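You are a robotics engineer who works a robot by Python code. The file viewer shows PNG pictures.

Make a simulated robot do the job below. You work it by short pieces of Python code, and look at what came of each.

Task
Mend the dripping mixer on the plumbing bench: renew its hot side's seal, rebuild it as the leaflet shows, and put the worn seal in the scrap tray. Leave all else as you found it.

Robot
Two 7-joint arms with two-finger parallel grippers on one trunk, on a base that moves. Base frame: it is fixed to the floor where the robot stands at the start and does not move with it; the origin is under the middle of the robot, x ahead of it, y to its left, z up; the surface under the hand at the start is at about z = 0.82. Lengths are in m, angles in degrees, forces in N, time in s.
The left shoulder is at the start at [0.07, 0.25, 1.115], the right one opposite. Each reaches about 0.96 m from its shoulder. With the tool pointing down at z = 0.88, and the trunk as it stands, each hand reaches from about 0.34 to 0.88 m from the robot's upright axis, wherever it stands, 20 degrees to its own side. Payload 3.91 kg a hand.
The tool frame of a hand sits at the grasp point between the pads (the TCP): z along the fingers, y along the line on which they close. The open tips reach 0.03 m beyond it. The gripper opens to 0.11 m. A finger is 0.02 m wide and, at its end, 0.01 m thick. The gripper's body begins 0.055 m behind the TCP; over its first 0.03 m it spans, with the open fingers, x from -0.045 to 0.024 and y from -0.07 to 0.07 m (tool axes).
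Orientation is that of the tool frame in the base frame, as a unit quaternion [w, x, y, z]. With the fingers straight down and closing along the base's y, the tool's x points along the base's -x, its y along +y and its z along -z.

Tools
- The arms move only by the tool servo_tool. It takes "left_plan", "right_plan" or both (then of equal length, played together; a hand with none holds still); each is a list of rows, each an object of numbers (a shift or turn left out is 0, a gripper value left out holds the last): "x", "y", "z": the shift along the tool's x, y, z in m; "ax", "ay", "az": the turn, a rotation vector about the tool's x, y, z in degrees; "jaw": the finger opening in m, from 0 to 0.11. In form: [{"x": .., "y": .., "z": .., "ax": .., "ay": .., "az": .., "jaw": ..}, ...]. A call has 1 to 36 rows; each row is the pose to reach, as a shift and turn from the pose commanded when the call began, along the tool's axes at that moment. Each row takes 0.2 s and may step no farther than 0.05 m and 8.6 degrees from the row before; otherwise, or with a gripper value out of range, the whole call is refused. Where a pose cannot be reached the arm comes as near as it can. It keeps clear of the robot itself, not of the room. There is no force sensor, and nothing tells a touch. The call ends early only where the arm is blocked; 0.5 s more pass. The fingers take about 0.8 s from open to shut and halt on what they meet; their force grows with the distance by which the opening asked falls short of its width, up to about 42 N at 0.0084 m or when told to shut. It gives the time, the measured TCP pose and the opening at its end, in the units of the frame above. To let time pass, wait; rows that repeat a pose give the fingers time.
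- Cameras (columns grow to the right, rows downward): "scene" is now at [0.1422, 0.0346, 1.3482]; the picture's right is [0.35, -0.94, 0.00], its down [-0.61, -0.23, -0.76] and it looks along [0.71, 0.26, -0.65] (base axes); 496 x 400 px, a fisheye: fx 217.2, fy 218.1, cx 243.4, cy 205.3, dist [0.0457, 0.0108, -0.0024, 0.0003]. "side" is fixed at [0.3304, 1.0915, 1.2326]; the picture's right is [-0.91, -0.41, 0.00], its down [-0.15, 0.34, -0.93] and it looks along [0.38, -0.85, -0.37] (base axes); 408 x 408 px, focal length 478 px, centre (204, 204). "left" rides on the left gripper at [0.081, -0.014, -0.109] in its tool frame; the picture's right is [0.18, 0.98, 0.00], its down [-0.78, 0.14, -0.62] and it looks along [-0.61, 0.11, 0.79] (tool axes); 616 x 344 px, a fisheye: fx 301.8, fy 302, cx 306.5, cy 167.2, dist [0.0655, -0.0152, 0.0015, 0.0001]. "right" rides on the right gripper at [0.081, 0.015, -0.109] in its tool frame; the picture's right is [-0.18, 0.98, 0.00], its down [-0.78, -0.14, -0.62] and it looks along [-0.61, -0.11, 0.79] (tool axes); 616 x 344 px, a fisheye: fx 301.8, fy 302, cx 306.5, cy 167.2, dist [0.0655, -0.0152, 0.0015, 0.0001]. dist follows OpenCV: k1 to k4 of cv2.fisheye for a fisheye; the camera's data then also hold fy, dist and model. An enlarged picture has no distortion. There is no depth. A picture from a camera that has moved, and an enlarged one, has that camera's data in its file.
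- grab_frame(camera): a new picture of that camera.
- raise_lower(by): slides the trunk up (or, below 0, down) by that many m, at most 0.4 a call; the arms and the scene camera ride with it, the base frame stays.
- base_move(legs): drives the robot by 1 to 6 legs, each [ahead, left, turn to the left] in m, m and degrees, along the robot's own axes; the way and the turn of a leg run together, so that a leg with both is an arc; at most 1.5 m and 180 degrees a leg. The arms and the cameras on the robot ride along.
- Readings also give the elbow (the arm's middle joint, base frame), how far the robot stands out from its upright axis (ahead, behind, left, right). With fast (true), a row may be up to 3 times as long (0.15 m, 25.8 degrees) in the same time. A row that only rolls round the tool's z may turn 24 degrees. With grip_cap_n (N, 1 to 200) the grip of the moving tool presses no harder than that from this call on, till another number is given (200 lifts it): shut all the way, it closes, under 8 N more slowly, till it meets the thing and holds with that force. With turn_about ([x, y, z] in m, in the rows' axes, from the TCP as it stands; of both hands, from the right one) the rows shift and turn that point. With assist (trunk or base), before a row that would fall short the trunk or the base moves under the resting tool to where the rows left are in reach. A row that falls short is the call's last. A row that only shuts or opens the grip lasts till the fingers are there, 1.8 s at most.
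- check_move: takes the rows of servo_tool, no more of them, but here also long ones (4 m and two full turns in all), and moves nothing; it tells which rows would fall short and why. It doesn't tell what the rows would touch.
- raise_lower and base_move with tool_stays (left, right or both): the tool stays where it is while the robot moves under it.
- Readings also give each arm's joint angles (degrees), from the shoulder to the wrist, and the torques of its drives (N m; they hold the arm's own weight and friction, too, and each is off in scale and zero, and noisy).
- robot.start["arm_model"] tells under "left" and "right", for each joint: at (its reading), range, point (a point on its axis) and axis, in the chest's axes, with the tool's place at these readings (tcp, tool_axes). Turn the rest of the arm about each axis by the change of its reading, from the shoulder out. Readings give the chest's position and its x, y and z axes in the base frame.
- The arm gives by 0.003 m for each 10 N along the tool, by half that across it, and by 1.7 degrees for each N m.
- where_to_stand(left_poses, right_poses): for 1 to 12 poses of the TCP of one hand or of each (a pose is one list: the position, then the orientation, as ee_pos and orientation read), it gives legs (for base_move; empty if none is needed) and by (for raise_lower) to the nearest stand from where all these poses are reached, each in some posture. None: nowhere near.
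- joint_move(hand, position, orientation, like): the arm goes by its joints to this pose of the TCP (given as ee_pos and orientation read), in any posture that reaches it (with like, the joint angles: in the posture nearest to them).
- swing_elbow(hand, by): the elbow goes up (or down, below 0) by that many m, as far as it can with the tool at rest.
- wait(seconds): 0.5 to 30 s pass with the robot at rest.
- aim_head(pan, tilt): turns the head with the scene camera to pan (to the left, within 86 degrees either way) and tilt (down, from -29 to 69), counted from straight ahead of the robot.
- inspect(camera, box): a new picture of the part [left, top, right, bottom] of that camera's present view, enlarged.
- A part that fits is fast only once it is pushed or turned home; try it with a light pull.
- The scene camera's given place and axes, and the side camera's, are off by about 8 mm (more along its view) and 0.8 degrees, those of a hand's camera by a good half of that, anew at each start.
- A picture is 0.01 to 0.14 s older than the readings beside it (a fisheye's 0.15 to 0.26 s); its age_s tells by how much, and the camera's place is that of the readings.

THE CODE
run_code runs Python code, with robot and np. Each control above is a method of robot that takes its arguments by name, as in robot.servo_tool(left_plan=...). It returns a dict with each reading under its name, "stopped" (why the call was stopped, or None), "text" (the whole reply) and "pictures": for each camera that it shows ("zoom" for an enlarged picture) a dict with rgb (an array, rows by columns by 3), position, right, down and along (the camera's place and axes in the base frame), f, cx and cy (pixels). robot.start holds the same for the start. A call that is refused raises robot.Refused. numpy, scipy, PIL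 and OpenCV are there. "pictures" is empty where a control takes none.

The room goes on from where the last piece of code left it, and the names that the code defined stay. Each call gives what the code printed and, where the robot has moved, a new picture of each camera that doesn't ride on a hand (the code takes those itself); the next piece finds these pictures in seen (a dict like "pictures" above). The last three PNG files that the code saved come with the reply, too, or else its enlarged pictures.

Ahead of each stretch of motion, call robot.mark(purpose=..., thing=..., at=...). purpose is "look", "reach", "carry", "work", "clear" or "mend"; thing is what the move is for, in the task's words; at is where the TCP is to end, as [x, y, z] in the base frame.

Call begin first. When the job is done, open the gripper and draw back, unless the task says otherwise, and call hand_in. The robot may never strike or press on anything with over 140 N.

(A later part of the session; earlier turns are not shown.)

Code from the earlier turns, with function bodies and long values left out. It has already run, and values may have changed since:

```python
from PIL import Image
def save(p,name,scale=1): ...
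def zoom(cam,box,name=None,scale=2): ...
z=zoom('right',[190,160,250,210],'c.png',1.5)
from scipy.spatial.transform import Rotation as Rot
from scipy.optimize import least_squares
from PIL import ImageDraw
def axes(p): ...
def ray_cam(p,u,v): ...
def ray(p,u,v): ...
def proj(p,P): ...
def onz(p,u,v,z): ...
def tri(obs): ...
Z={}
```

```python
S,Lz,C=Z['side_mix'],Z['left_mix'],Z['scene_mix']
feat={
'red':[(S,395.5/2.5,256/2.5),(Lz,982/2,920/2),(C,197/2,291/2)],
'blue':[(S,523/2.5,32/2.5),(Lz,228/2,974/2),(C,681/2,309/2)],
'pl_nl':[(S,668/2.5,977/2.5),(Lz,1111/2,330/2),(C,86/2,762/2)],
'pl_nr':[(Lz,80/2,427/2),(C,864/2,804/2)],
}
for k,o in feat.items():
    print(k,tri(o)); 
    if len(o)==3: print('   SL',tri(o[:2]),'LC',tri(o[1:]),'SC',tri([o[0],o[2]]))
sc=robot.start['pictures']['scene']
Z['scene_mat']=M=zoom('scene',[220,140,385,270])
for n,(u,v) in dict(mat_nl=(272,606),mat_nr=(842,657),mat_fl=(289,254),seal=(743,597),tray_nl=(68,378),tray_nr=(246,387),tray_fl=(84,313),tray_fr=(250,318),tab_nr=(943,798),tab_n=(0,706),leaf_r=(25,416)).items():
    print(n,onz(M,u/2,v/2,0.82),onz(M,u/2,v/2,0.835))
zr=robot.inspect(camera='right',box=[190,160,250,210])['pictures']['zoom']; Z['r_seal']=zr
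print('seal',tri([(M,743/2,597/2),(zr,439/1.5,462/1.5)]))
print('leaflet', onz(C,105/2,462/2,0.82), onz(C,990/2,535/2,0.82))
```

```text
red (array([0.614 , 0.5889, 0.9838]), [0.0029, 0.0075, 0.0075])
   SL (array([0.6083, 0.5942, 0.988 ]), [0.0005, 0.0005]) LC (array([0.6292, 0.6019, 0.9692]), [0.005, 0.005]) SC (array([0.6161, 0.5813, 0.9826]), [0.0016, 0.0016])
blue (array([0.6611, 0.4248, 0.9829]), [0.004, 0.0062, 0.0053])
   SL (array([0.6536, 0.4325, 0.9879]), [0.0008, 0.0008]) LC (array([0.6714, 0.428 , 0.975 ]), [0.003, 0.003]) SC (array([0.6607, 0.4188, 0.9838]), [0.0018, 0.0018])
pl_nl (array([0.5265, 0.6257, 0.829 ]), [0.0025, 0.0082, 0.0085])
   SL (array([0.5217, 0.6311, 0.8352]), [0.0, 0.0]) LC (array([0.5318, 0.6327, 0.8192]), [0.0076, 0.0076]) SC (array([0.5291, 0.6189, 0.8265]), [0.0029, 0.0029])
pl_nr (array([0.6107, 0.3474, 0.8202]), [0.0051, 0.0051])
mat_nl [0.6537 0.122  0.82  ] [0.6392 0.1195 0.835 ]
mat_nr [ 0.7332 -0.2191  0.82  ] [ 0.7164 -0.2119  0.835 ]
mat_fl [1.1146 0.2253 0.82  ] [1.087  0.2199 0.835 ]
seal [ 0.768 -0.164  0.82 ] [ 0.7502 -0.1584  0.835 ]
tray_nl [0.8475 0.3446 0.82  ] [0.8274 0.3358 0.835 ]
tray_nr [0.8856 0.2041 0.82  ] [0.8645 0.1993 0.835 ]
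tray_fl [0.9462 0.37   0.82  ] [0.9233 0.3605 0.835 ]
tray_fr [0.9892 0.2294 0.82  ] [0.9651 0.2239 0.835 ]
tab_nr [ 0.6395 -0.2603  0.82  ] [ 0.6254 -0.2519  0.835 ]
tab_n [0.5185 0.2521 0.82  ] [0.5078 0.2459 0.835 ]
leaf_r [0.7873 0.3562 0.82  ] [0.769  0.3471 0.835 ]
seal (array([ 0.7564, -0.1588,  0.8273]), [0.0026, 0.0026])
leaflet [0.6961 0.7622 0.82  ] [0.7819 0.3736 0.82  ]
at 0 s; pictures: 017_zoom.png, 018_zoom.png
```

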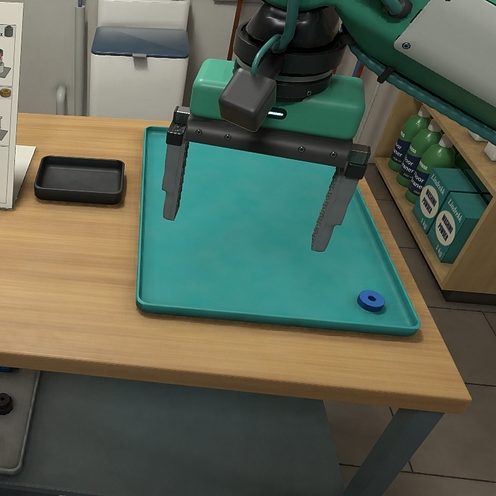

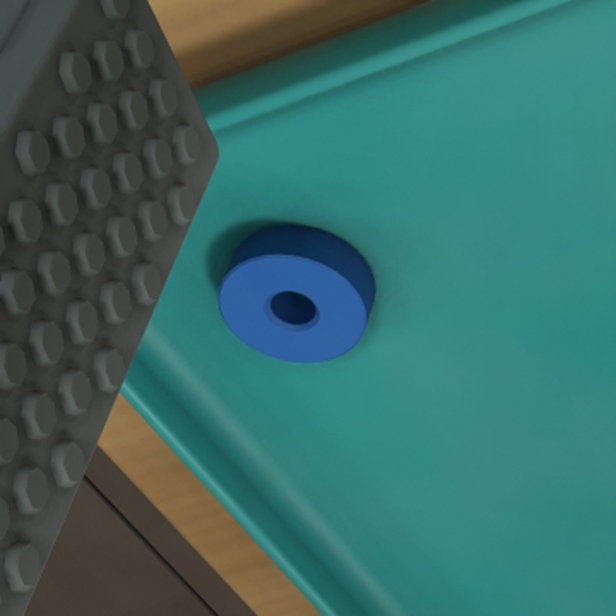

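```python
def Rdown(yaw):
    # tool pointing down, camera side (tool +x) towards the robot; yaw in degrees about base z
    return Rot.from_euler('z',yaw,degrees=True)*Rot.from_quat([0,1,0,0])
def quat(R): q=R.as_quat(); return [float(q[3]),float(q[0]),float(q[1]),float(q[2])]
def R_of(q): return Rot.from_quat([q[1],q[2],q[3],q[0]])
q=quat(Rdown(15))
poses=[[0.61,0.594,0.915]+q,[0.61,0.594,1.08]+q,[0.756,-0.159,0.855]+q,[0.905,0.285,0.86]+q,[0.85,0.1,0.855]+q,[0.70,0.08,0.855]+q]
r=robot.where_to_stand(left_poses=poses); print(r['text'])
for n,(u,v) in dict(wall_r=(432,297),shelf=(385,222),legR=(313,329),legL=(159,310),base=(250,370),door=(468,345)).items():
    print(n,onz(sc,u,v,0.0))
print('shelf1 front',onz(sc,235,292,0.55),onz(sc,235,292,0.5))
Z['scene_fr']=zoom('scene',[270,150,360,215],'a.png',2)
Z['side_f']=zoom('side',[215,20,345,160],'b.png',2.5)
Z['left_f']=zoom('left',[140,70,460,240],'c.png',2)
```

```text
legs: [[0.225, 0.0, 0.0]]
by: 0.0
wall_r [ 1.1019 -1.1841  0.    ]
shelf [ 1.8701 -0.8231  0.    ]
legR [ 0.669  -0.2317  0.    ]
legL [0.4393 0.7354 0.    ]
base [0.3184 0.0598 0.    ]
door [ 0.7287 -1.4873  0.    ]
shelf1 front [0.51   0.2055 0.55  ] [0.533  0.2162 0.5   ]
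at 0 s; pictures: scene, side, a.png, b.png, c.png
```

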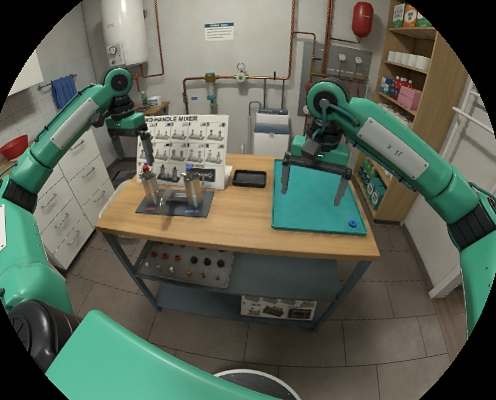

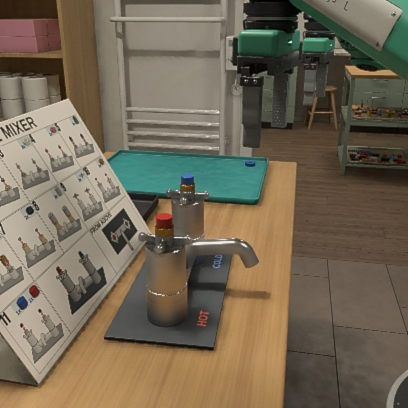

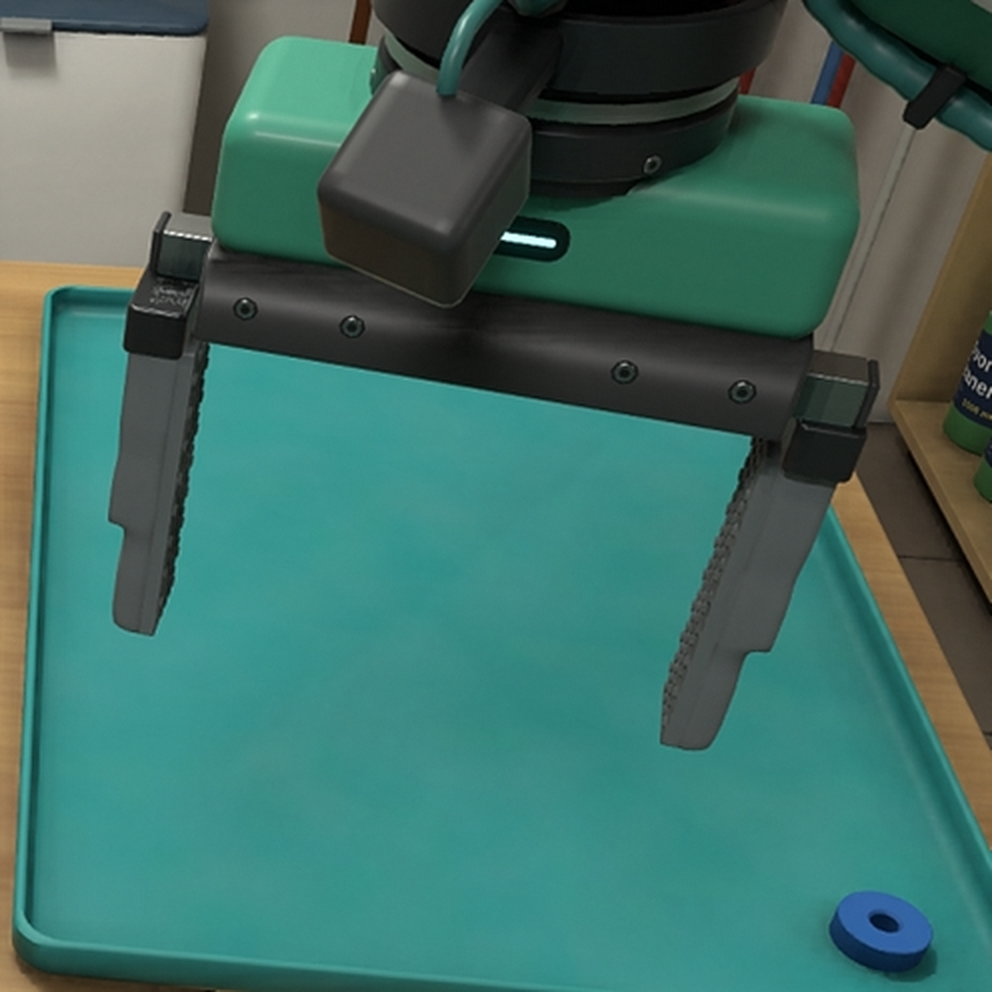

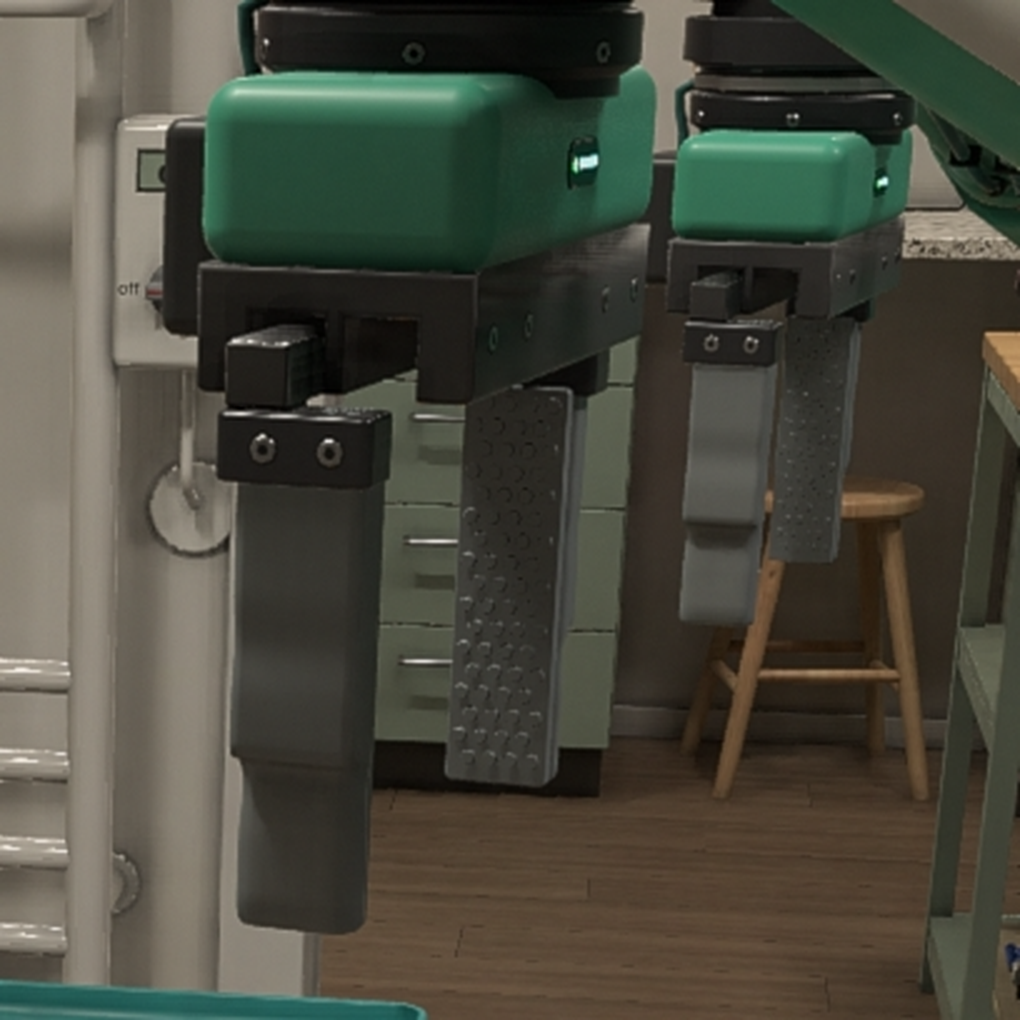

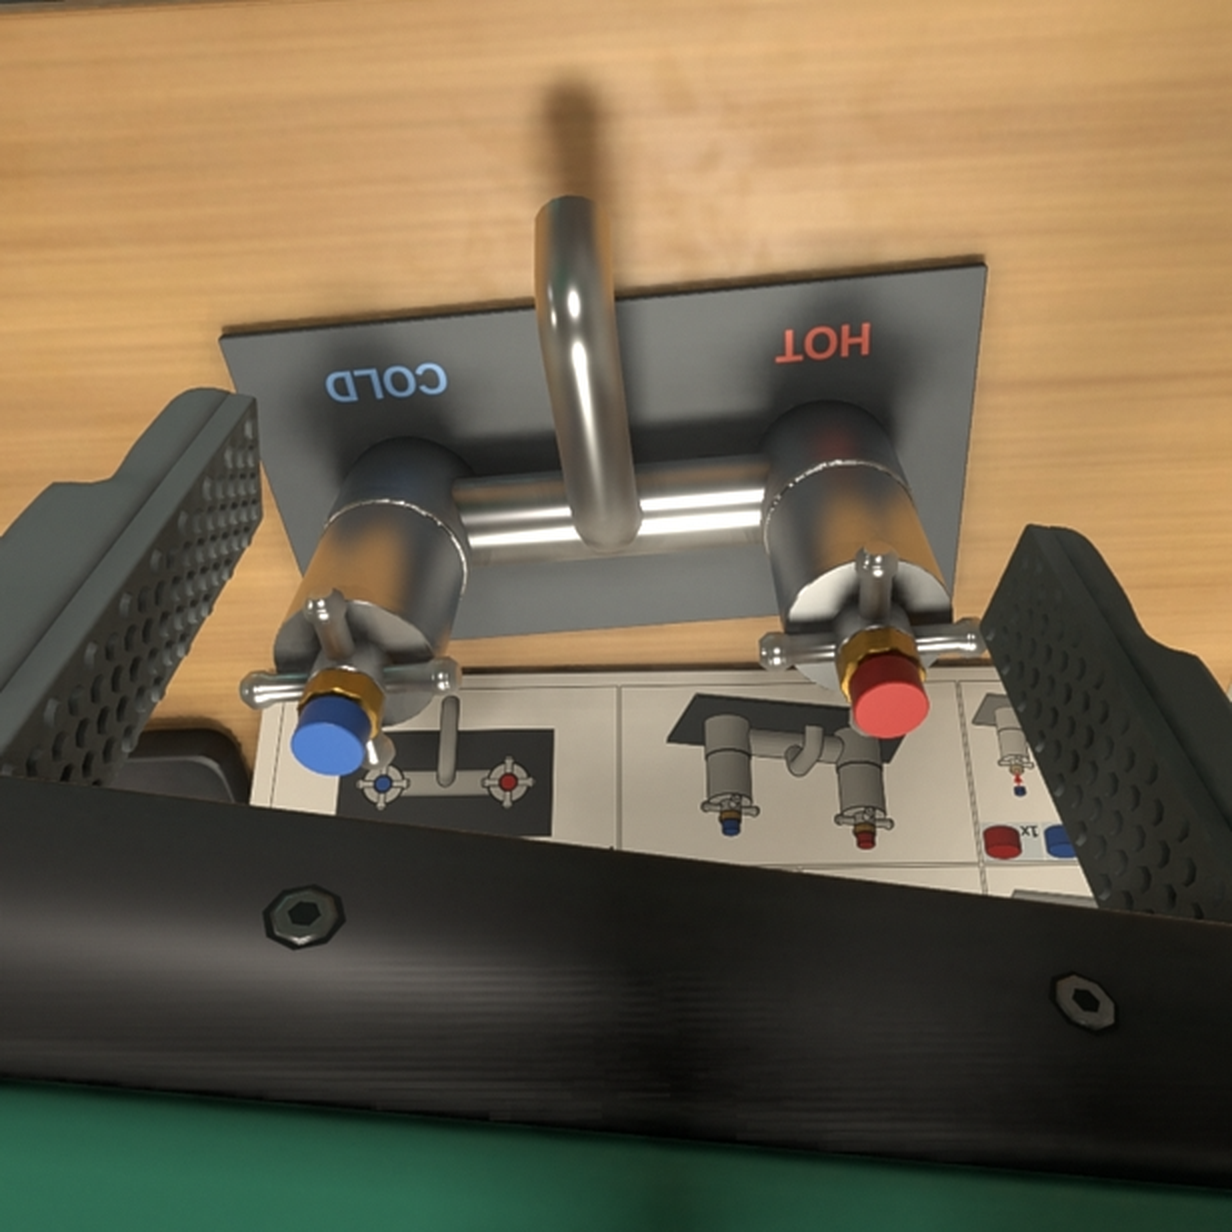

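```python
st0=robot.start
def Tof(r,h='left'): return np.array(r[h+'_ee_pos']),R_of(r[h+'_orientation'])
pL,RL=Tof(st0); pR,RR=Tof(st0,'right')
def tipc(p,R,w=0.11):
    return {(sx,sy):p+R.apply([sx*0.01,sy*w/2,0.03]) for sx in(1,-1) for sy in (1,-1)}
for n,pic,s,p,R in [('left',Z['left_f'],2,pL,RL),('sideL',Z['side_f'],2.5,pL,RL),('sideR',Z['side_f'],2.5,pR,RR),('sceneR',Z['scene_fr'],2,pR,RR),('sceneL',C,2,pL,RL)]:
    print(n,{k:(proj(pic,v)[0]*s).round(0).tolist() for k,v in tipc(p,R).items()})
Z['lf1']=zoom('left',[175,85,225,135],'a.png',1.5)
Z['lf2']=zoom('left',[390,120,440,170],'b.png',1.5)
Z['side_mat']=zoom('side',[170,130,300,260],'c.png',2.5)
```

```text
left {(1, 1): [995.0, 535.0], (1, -1): [270.0, 416.0], (-1, 1): [950.0, 637.0], (-1, -1): [275.0, 535.0]}
sideL {(1, 1): [329.0, 934.0], (1, -1): [510.0, 795.0], (-1, 1): [215.0, 921.0], (-1, -1): [409.0, 786.0]}
sideR {(1, 1): [734.0, 628.0], (1, -1): [810.0, 569.0], (-1, 1): [665.0, 623.0], (-1, -1): [746.0, 565.0]}
sceneR {(1, 1): [117.0, 637.0], (1, -1): [613.0, 743.0], (-1, 1): [135.0, 589.0], (-1, -1): [617.0, 689.0]}
sceneL {(1, 1): [-144.0, 193.0], (1, -1): [188.0, 263.0], (-1, 1): [-85.0, 161.0], (-1, -1): [241.0, 228.0]}
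at 0 s; pictures: a.png, b.png, c.png
```

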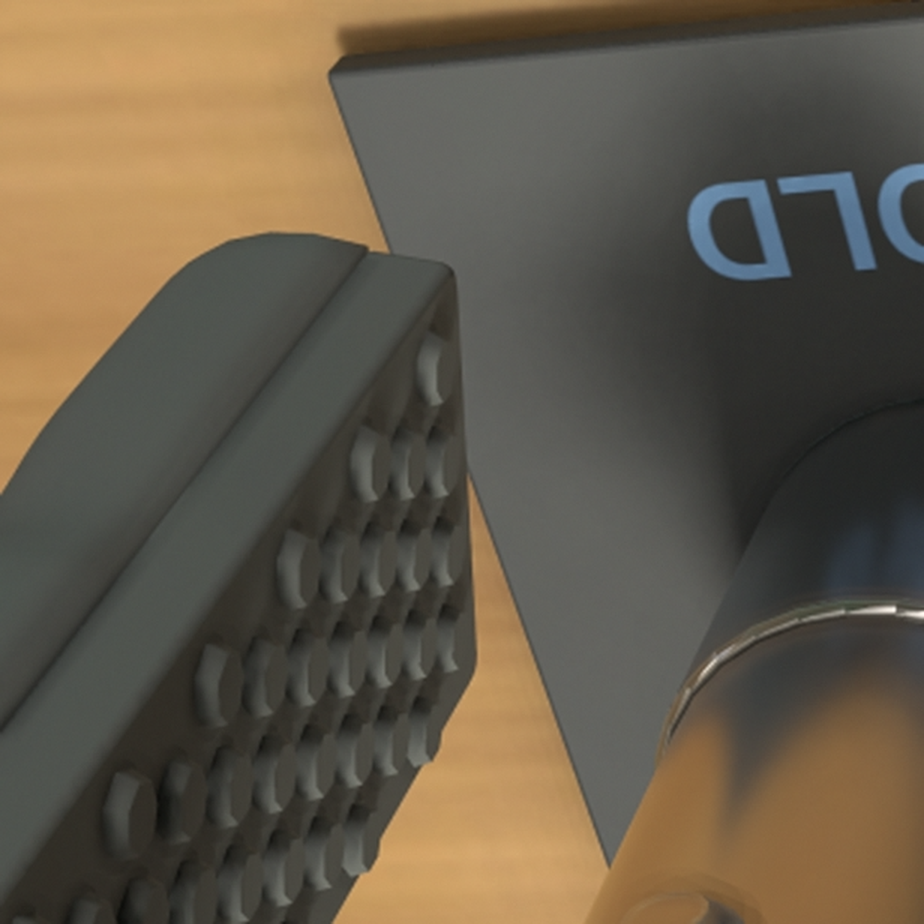

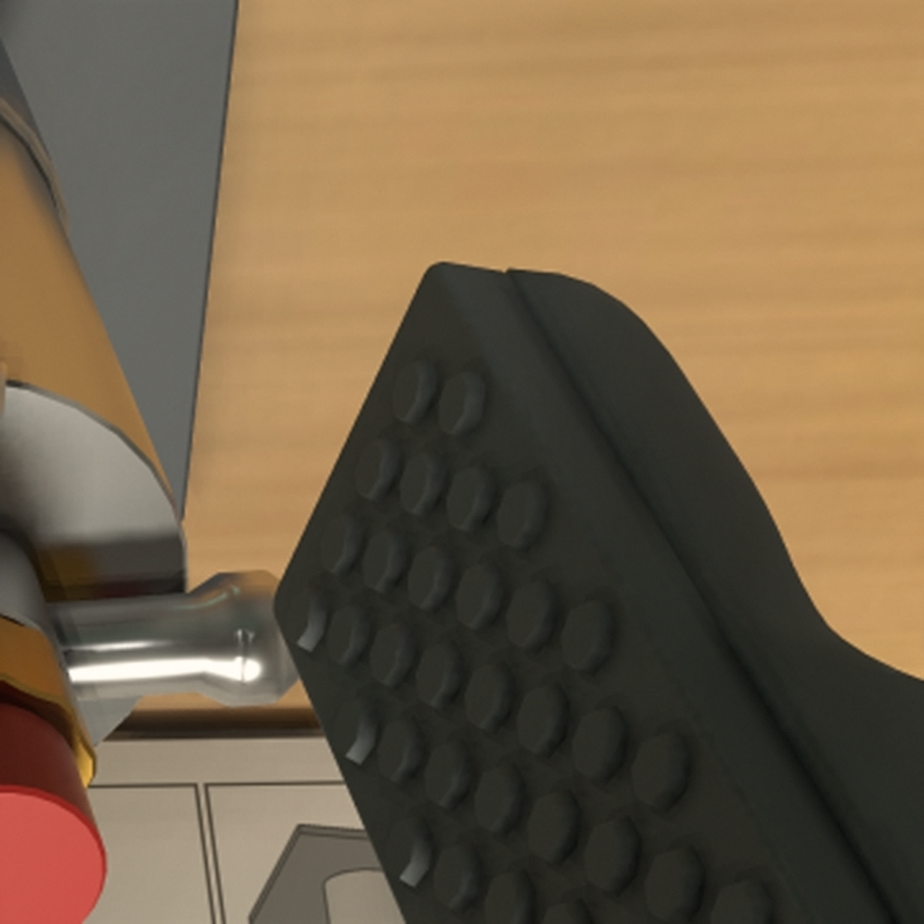

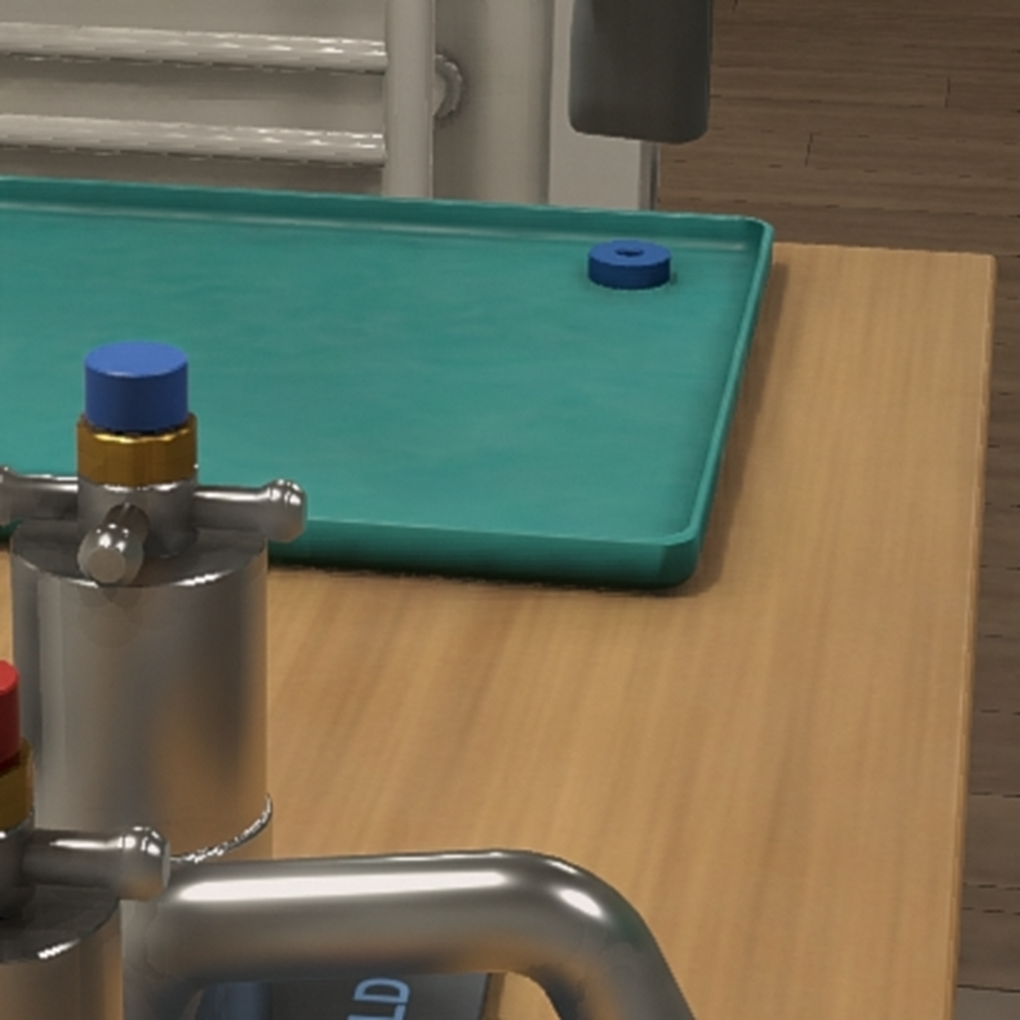

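```python
CAL={k:np.zeros(6) for k in('scene','side','left','right')}
def cor(p,cam,c=None):
    c=CAL[cam] if c is None else c
    A=axes(p); U,_,Vt=np.linalg.svd(A); A=U@Vt
    q=dict(p); q['position']=np.array(p['position'])+A@c[:3]
    B=A@Rot.from_rotvec(c[3:]).as_matrix(); q['right'],q['down'],q['along']=B.T
    return q
Z['r_f']=zoom('right',[170,80,440,220],'a.png',2)
Z['r_pl']=zoom('right',[500,20,616,150],'b.png',2)
Z['l_mat']=zoom('left',[0,40,130,170],'c.png',2)
```

```text
at 0 s; pictures: a.png, b.png, c.png
```

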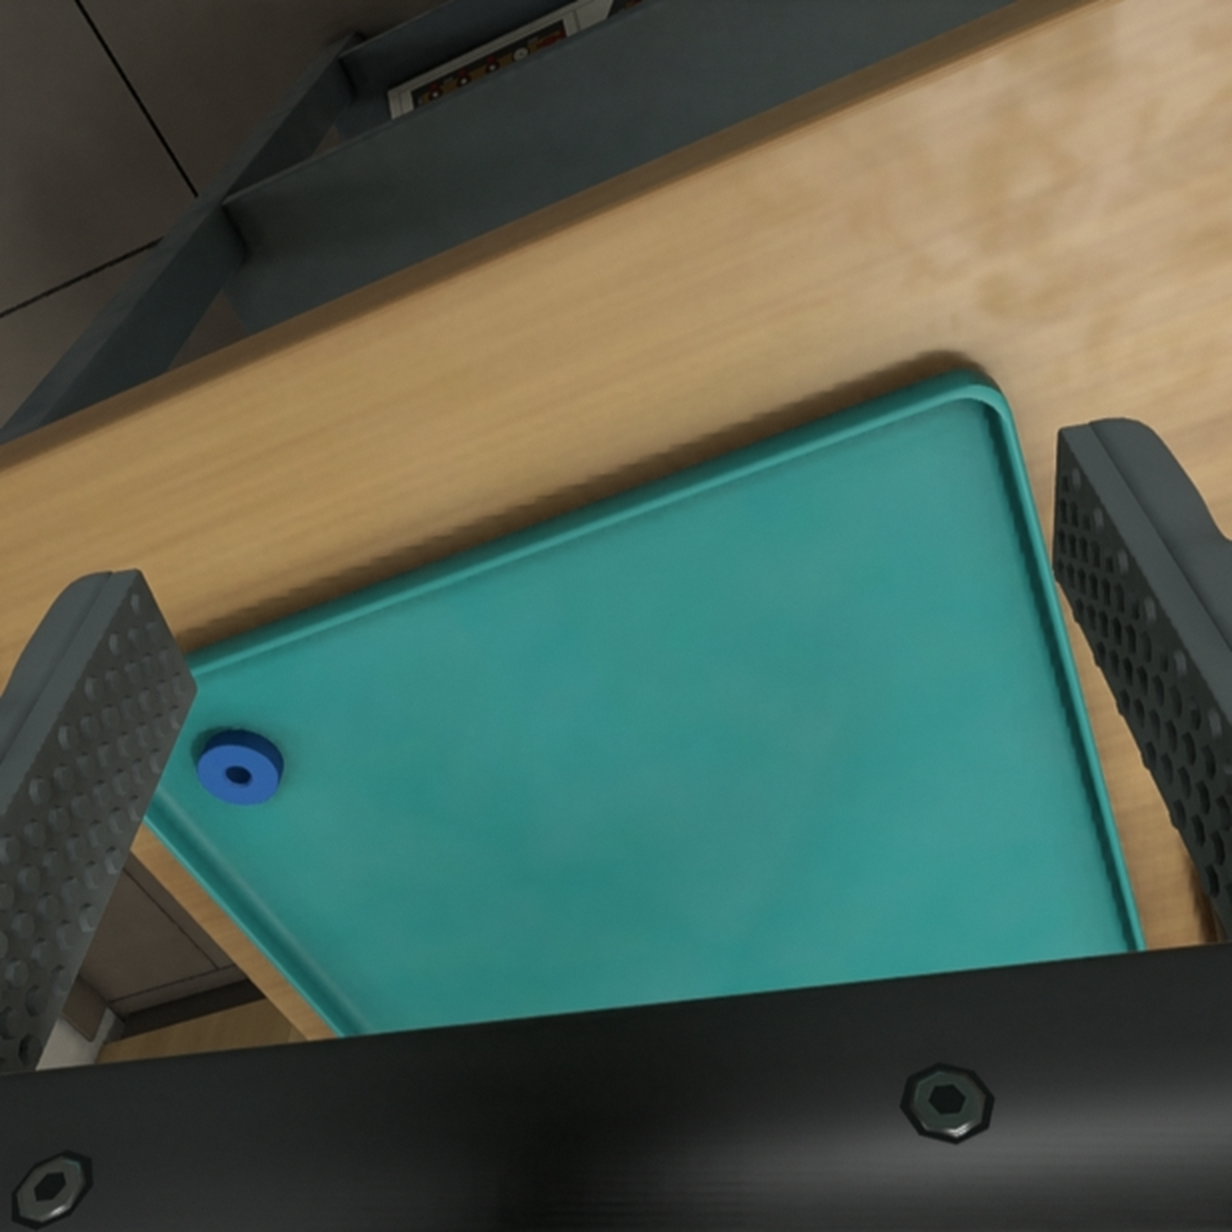

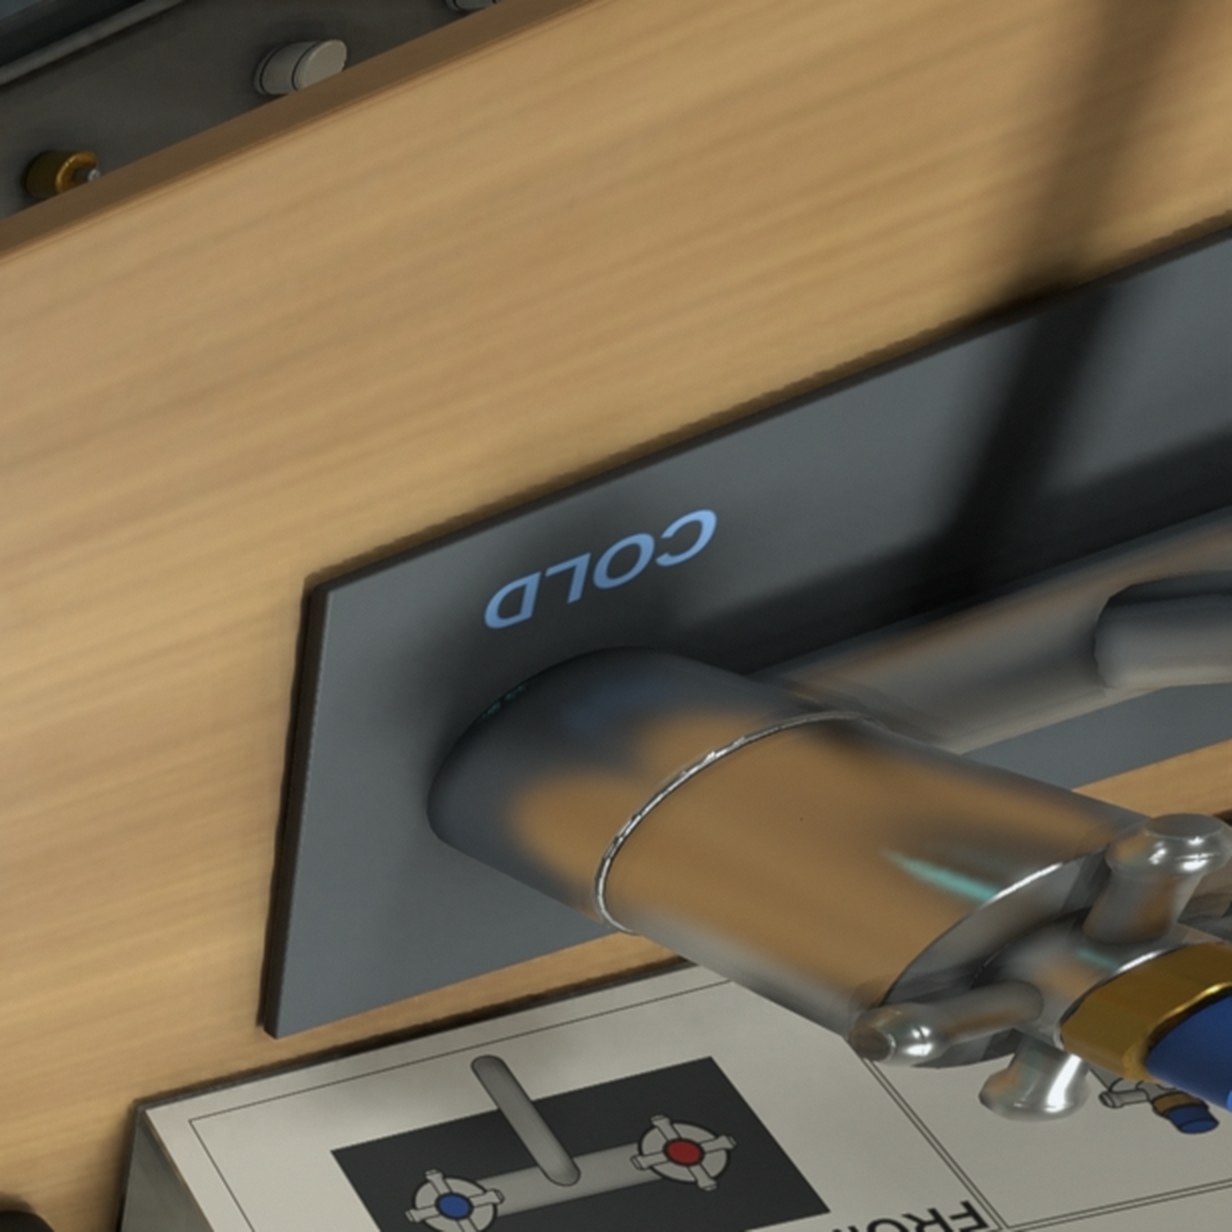

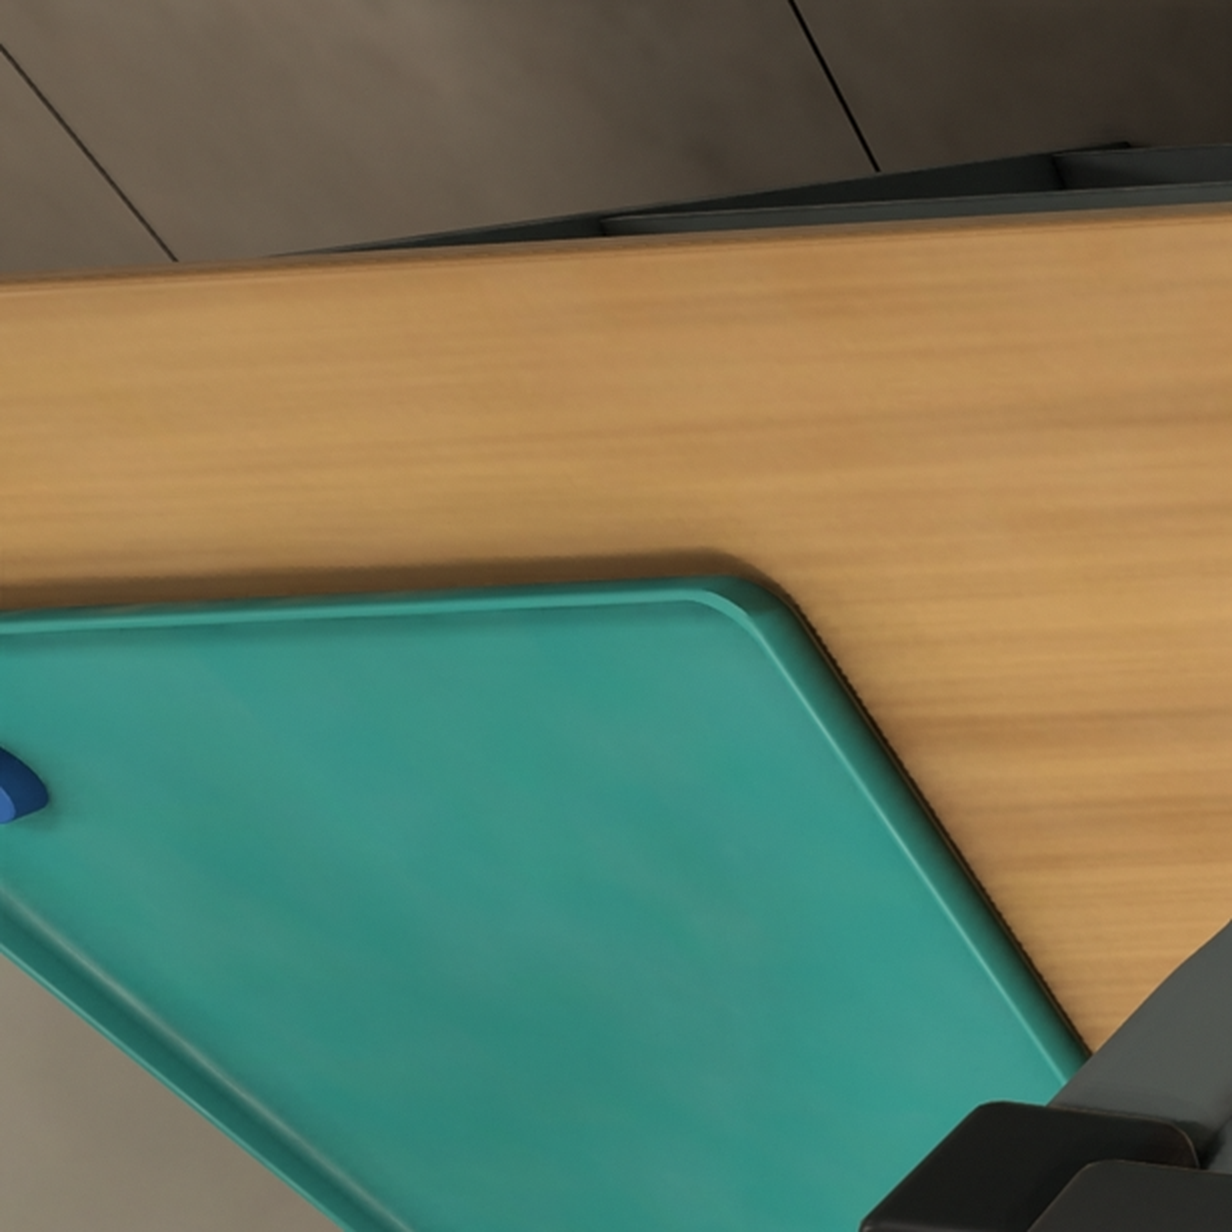

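```python
# observations: (name, cam, pic, u, v (in saved image), scale, sigma px in saved image)
OBS=[
('red','side',S,395.5,256,2.5,1.5),('red','left',Lz,982,920,2,1.5),('red','scene',C,197,291,2,1.5),
('blue','side',S,523,32,2.5,1.5),('blue','left',Lz,228,974,2,1.5),('blue','scene',C,681,309,2,1.5),('blue','side',Z['side_mat'],136,358,2.5,1.5),
('pl_nl','side',S,668,977,2.5,2),('pl_nl','left',Lz,1111,330,2,2),('pl_nl','scene',C,86,762,2,2),
('pl_nr','left',Lz,80,427,2,2),('pl_nr','scene',C,864,804,2,2),('pl_nr','right',Z['r_pl'],327,590,2,2),('pl_nr','left',Z['lf1'],328,77,1.5,3),
('pl_fr','scene',C,940,553,2,2),('pl_fr','right',Z['r_pl'],277,1037,2,2),
('pl_fl','side',S,63,918,2.5,2),
('seal','scene',Z['scene_fr'],883,919,2,1.5),('seal','right',zr,439,463,1.5,2),('seal','side',Z['side_mat'],629,251,2.5,1.5),
('tab_nr','side',Z['side_mat'],995,255,2.5,2),('tab_nr','scene',M,943,798,2,2),('tab_nr','right',st0['pictures']['right'],276,265,2,2),
('lf_blue','left',Lz,300,1024,2,1.5),('lf_blue','scene',C,894,396,2,1.5),('lf_blue','side',S,189,298,2.5,1.5),('lf_blue','right',Z['r_pl'],454,1206,2,2),
('lf_red','left',Lz,468,1022,2,1.5),('lf_red','side',S,120,371,2.5,1.5),('lf_red','right',Z['r_pl'],684,1153,2,2),
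('lf_c1','left',Lz,530,951,2,2),('lf_c1','side',S,139,467,2.5,2),('lf_c1','right',Z['r_pl'],711,1056,2,2),
('lf_c2','scene',C,940,461,2,2),('lf_c2','side',S,248,336,2.5,2),('lf_c2','right',Z['r_pl'],331,1151,2,2),
]
# fingertip inner corners: (cam,pic,u,v,scale,sigma, p,R,width,sx,sy)
FOBS=[('left',Z['lf1'],455,264,1.5,4,pL,RL,.11,1,-1),('left',Z['lf1'],477,670,1.5,4,pL,RL,.11,-1,-1),('left',Z['lf2'],436,258,1.5,4,pL,RL,.11,1,1),('left',Z['lf2'],272,606,1.5,4,pL,RL,.11,-1,1),
('side',Z['side_f'],445,779,2.5,3,pL,RL,.11,-1,-1),('side',Z['side_f'],548,787,2.5,3,pL,RL,.11,1,-1),('side',Z['side_f'],770,559,2.5,3,pR,RR,.11,-1,-1),('side',Z['side_f'],834,562,2.5,3,pR,RR,.11,1,-1),
('scene',Z['scene_fr'],154,634,2,3,pR,RR,.11,1,1),('scene',Z['scene_fr'],660,744,2,3,pR,RR,.11,1,-1),('scene',C,226,263,2,5,pL,RL,.11,1,-1),
('right',Z['r_f'],138,568,2,2,pR,RR,.11,1,-1),('right',Z['r_f'],198,690,2,2,pR,RR,.11,-1,-1),('right',Z['r_f'],1059,429,2,2,pR,RR,.11,1,1),('right',Z['r_f'],1054,573,2,2,pR,RR,.11,-1,1)]
P0=dict(red=[.61,.59,.985],blue=[.655,.43,.985],pl_nl=[.525,.63,.83],pl_nr=[.61,.35,.83],pl_fr=[.74,.38,.83],pl_fl=[.66,.67,.83],seal=[.756,-.16,.835],tab_nr=[.64,-.26,.82],lf_blue=[.79,.42,.87],lf_red=[.77,.48,.87],lf_c1=[.75,.5,.85],lf_c2=[.78,.4,.85])
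def BA(verbose=True):
    cams=['scene','side','left','right']; names=list(P0)
    def unpack(x):
        c={k:x[6*i:6*i+6] for i,k in enumerate(cams)}; f=x[24:27]
        P={n:x[27+3*i:30+3*i] for i,n in enumerate(names)}; return c,f,P
    def res(x):
        c,f,P=unpack(x); out=[]
        for n,cam,pic,u,v,s,sg in OBS: out+=list((proj(cor(pic,cam,c[cam]),P[n])[0]*s-[u,v])/sg)
        for cam,pic,u,v,s,sg,p,R,w,sx,sy in FOBS:
            out+=list((proj(cor(pic,cam,c[cam]),p+R.apply([sx*f[0],sy*(w/2+f[1]),f[2]]))[0]*s-[u,v])/sg)
        for k in cams:
            st,sr=(0.006,np.radians(.6)) if k in('scene','side') else (0.003,np.radians(.35))
            out+=list(c[k][:3]/st)+list(c[k][3:]/sr)
        out+=[(f[0]-.01)/.001,(f[1]-.0003)/.0007,(f[2]-.03)/.0007]
        out+=[(P['red'][2]-P['blue'][2])/.0003]+[(P[n][2]-P['pl_nl'][2])/.0002 for n in('pl_nr','pl_fr','pl_fl')]
        return np.array(out)
    x0=np.concatenate([CAL[k] for k in cams]+[[.01,0,.03]]+[P0[n] for n in names])
    s=least_squares(res,x0,x_scale=1e-3,loss='soft_l1',f_scale=2); c,f,P=unpack(s.x)
    cov=np.linalg.inv(s.jac.T@s.jac); sd=np.sqrt(np.diag(cov))
    for k in cams: CAL[k]=c[k].copy()
    for n in names: P0[n]=P[n].copy()
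    if verbose:
        for k in cams: print(k,(c[k][:3]*1e3).round(1),np.degrees(c[k][3:]).round(2))
        print('finger',f)
        for i,n in enumerate(names): print(n,P[n],(sd[27+3*i:30+3*i]*1e3).round(1))
        r=res(s.x); print('rms',np.sqrt((r**2).mean()))
        lab=[(o[0],o[1]) for o in OBS]+[('finger',o[0],o[-2],o[-1]) for o in FOBS]
        print([(l,r[2*i:2*i+2].round(1).tolist()) for i,l in enumerate(lab) if np.abs(r[2*i:2*i+2]).max()>2])
    return P
P=BA()
d=P['red']-P['blue']; print(np.linalg.norm(d),np.degrees(np.arctan2(d[1],d[0]))-90)
d=P['pl_nl']-P['pl_nr']; print(np.linalg.norm(d),np.degrees(np.arctan2(d[1],d[0]))-90)
```

```text
scene [-6.5 -3.2 -0.2] [-0.32 -0.31  0.15]
side [-5.9  0.9 -3.3] [-0.13 -0.03 -0.27]
left [-0.8  1.8  6.3] [ 0.09 -0.27  0.07]
right [ 3.2 -7.2  1.8] [-0.46 -0.1  -0.45]
finger [0.0098 0.0011 0.0297]
red [0.6154 0.5935 0.9829] [0.7 0.7 1.1]
blue [0.6612 0.4306 0.9829] [0.7 0.6 1.1]
pl_nl [0.5277 0.6302 0.8282] [1.  1.1 1.3]
pl_nr [0.6053 0.3521 0.8281] [1.  0.8 1.3]
pl_fr [0.7476 0.3922 0.8282] [1.7 1.2 1.3]
pl_fl [0.6703 0.6703 0.8282] [1.5 1.6 1.3]
seal [ 0.7453 -0.1473  0.8356] [1.4 1.3 1.6]
tab_nr [ 0.6347 -0.2494  0.8197] [1.5 2.1 1.8]
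lf_blue [0.7871 0.4275 0.8719] [1.2 0.9 1.6]
lf_red [0.776  0.4841 0.8719] [1.2 1.  1.6]
lf_c1 [0.7591 0.5015 0.85  ] [1.3 1.  1.6]
lf_c2 [0.7792 0.4053 0.8497] [1.3 0.9 1.6]
rms 0.5725843008110648
[]
0.1692578356299442 15.701824568267682
0.2887191453887704 15.602961728173966
at 0 s; pictures: none, as the robot has not moved
```

```python
AX=P['red'][:2].copy()
def circ(c,r,z,n=72):
    t=np.linspace(0,2*np.pi,n+1); return np.stack([c[0]+r*np.cos(t),c[1]+r*np.sin(t),np.full(n+1,z)],1)
def overlay(pic,cam,curves,name,scale=2.5,pts=()):
    q=cor(pic,cam); im=Image.fromarray(pic['rgb']); im=im.resize((int(im.width*scale),int(im.height*scale)),Image.LANCZOS); dr=ImageDraw.Draw(im)
    for cv in curves:
        uv=proj(q,cv)*scale
        for a in uv: dr.ellipse([a[0]-1,a[1]-1,a[0]+1,a[1]+1],fill=(0,255,0))
    for p_ in pts:
        a=proj(q,p_)[0]*scale; dr.line([a[0]-6,a[1],a[0]+6,a[1]],fill=(255,0,255)); dr.line([a[0],a[1]-6,a[0],a[1]+6],fill=(255,0,255))
    im.save(name)
def side_rad(pic,cam,u,v,s,ax=None):
    # signed distance of a silhouette ray from the vertical axis, and z at closest approach
    ax=AX if ax is None else ax
    o,d=ray(cor(pic,cam),u/s,v/s); h=d[:2]/np.linalg.norm(d[:2]); w=ax-o[:2]
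    t=(w@h)/np.linalg.norm(d[:2]); return round(float(h[0]*w[1]-h[1]*w[0]),4), round(float(o[2]+t*d[2]),4)
def front_z(pic,cam,u,v,s,r,ax=None,far=False):
    ax=AX if ax is None else ax
    o,d=ray(cor(pic,cam),u/s,v/s); n=np.linalg.norm(d[:2]); h=d[:2]/n; w=ax-o[:2]
    e=h[0]*w[1]-h[1]*w[0]; t=(w@h+(1 if far else -1)*np.sqrt(max(r*r-e*e,0)))/n; return round(float(o[2]+t*d[2]),4)
Z['s1']=zoom('side',[131,203,199,271],'a.png',2.5)
Z['s2']=zoom('side',[131,262,199,330],'b.png',2.5)
Z['l_hot']=zoom('left',[335,120,410,195],'c.png',2)
```

```text
at 0 s; pictures: a.png, b.png, c.png
```

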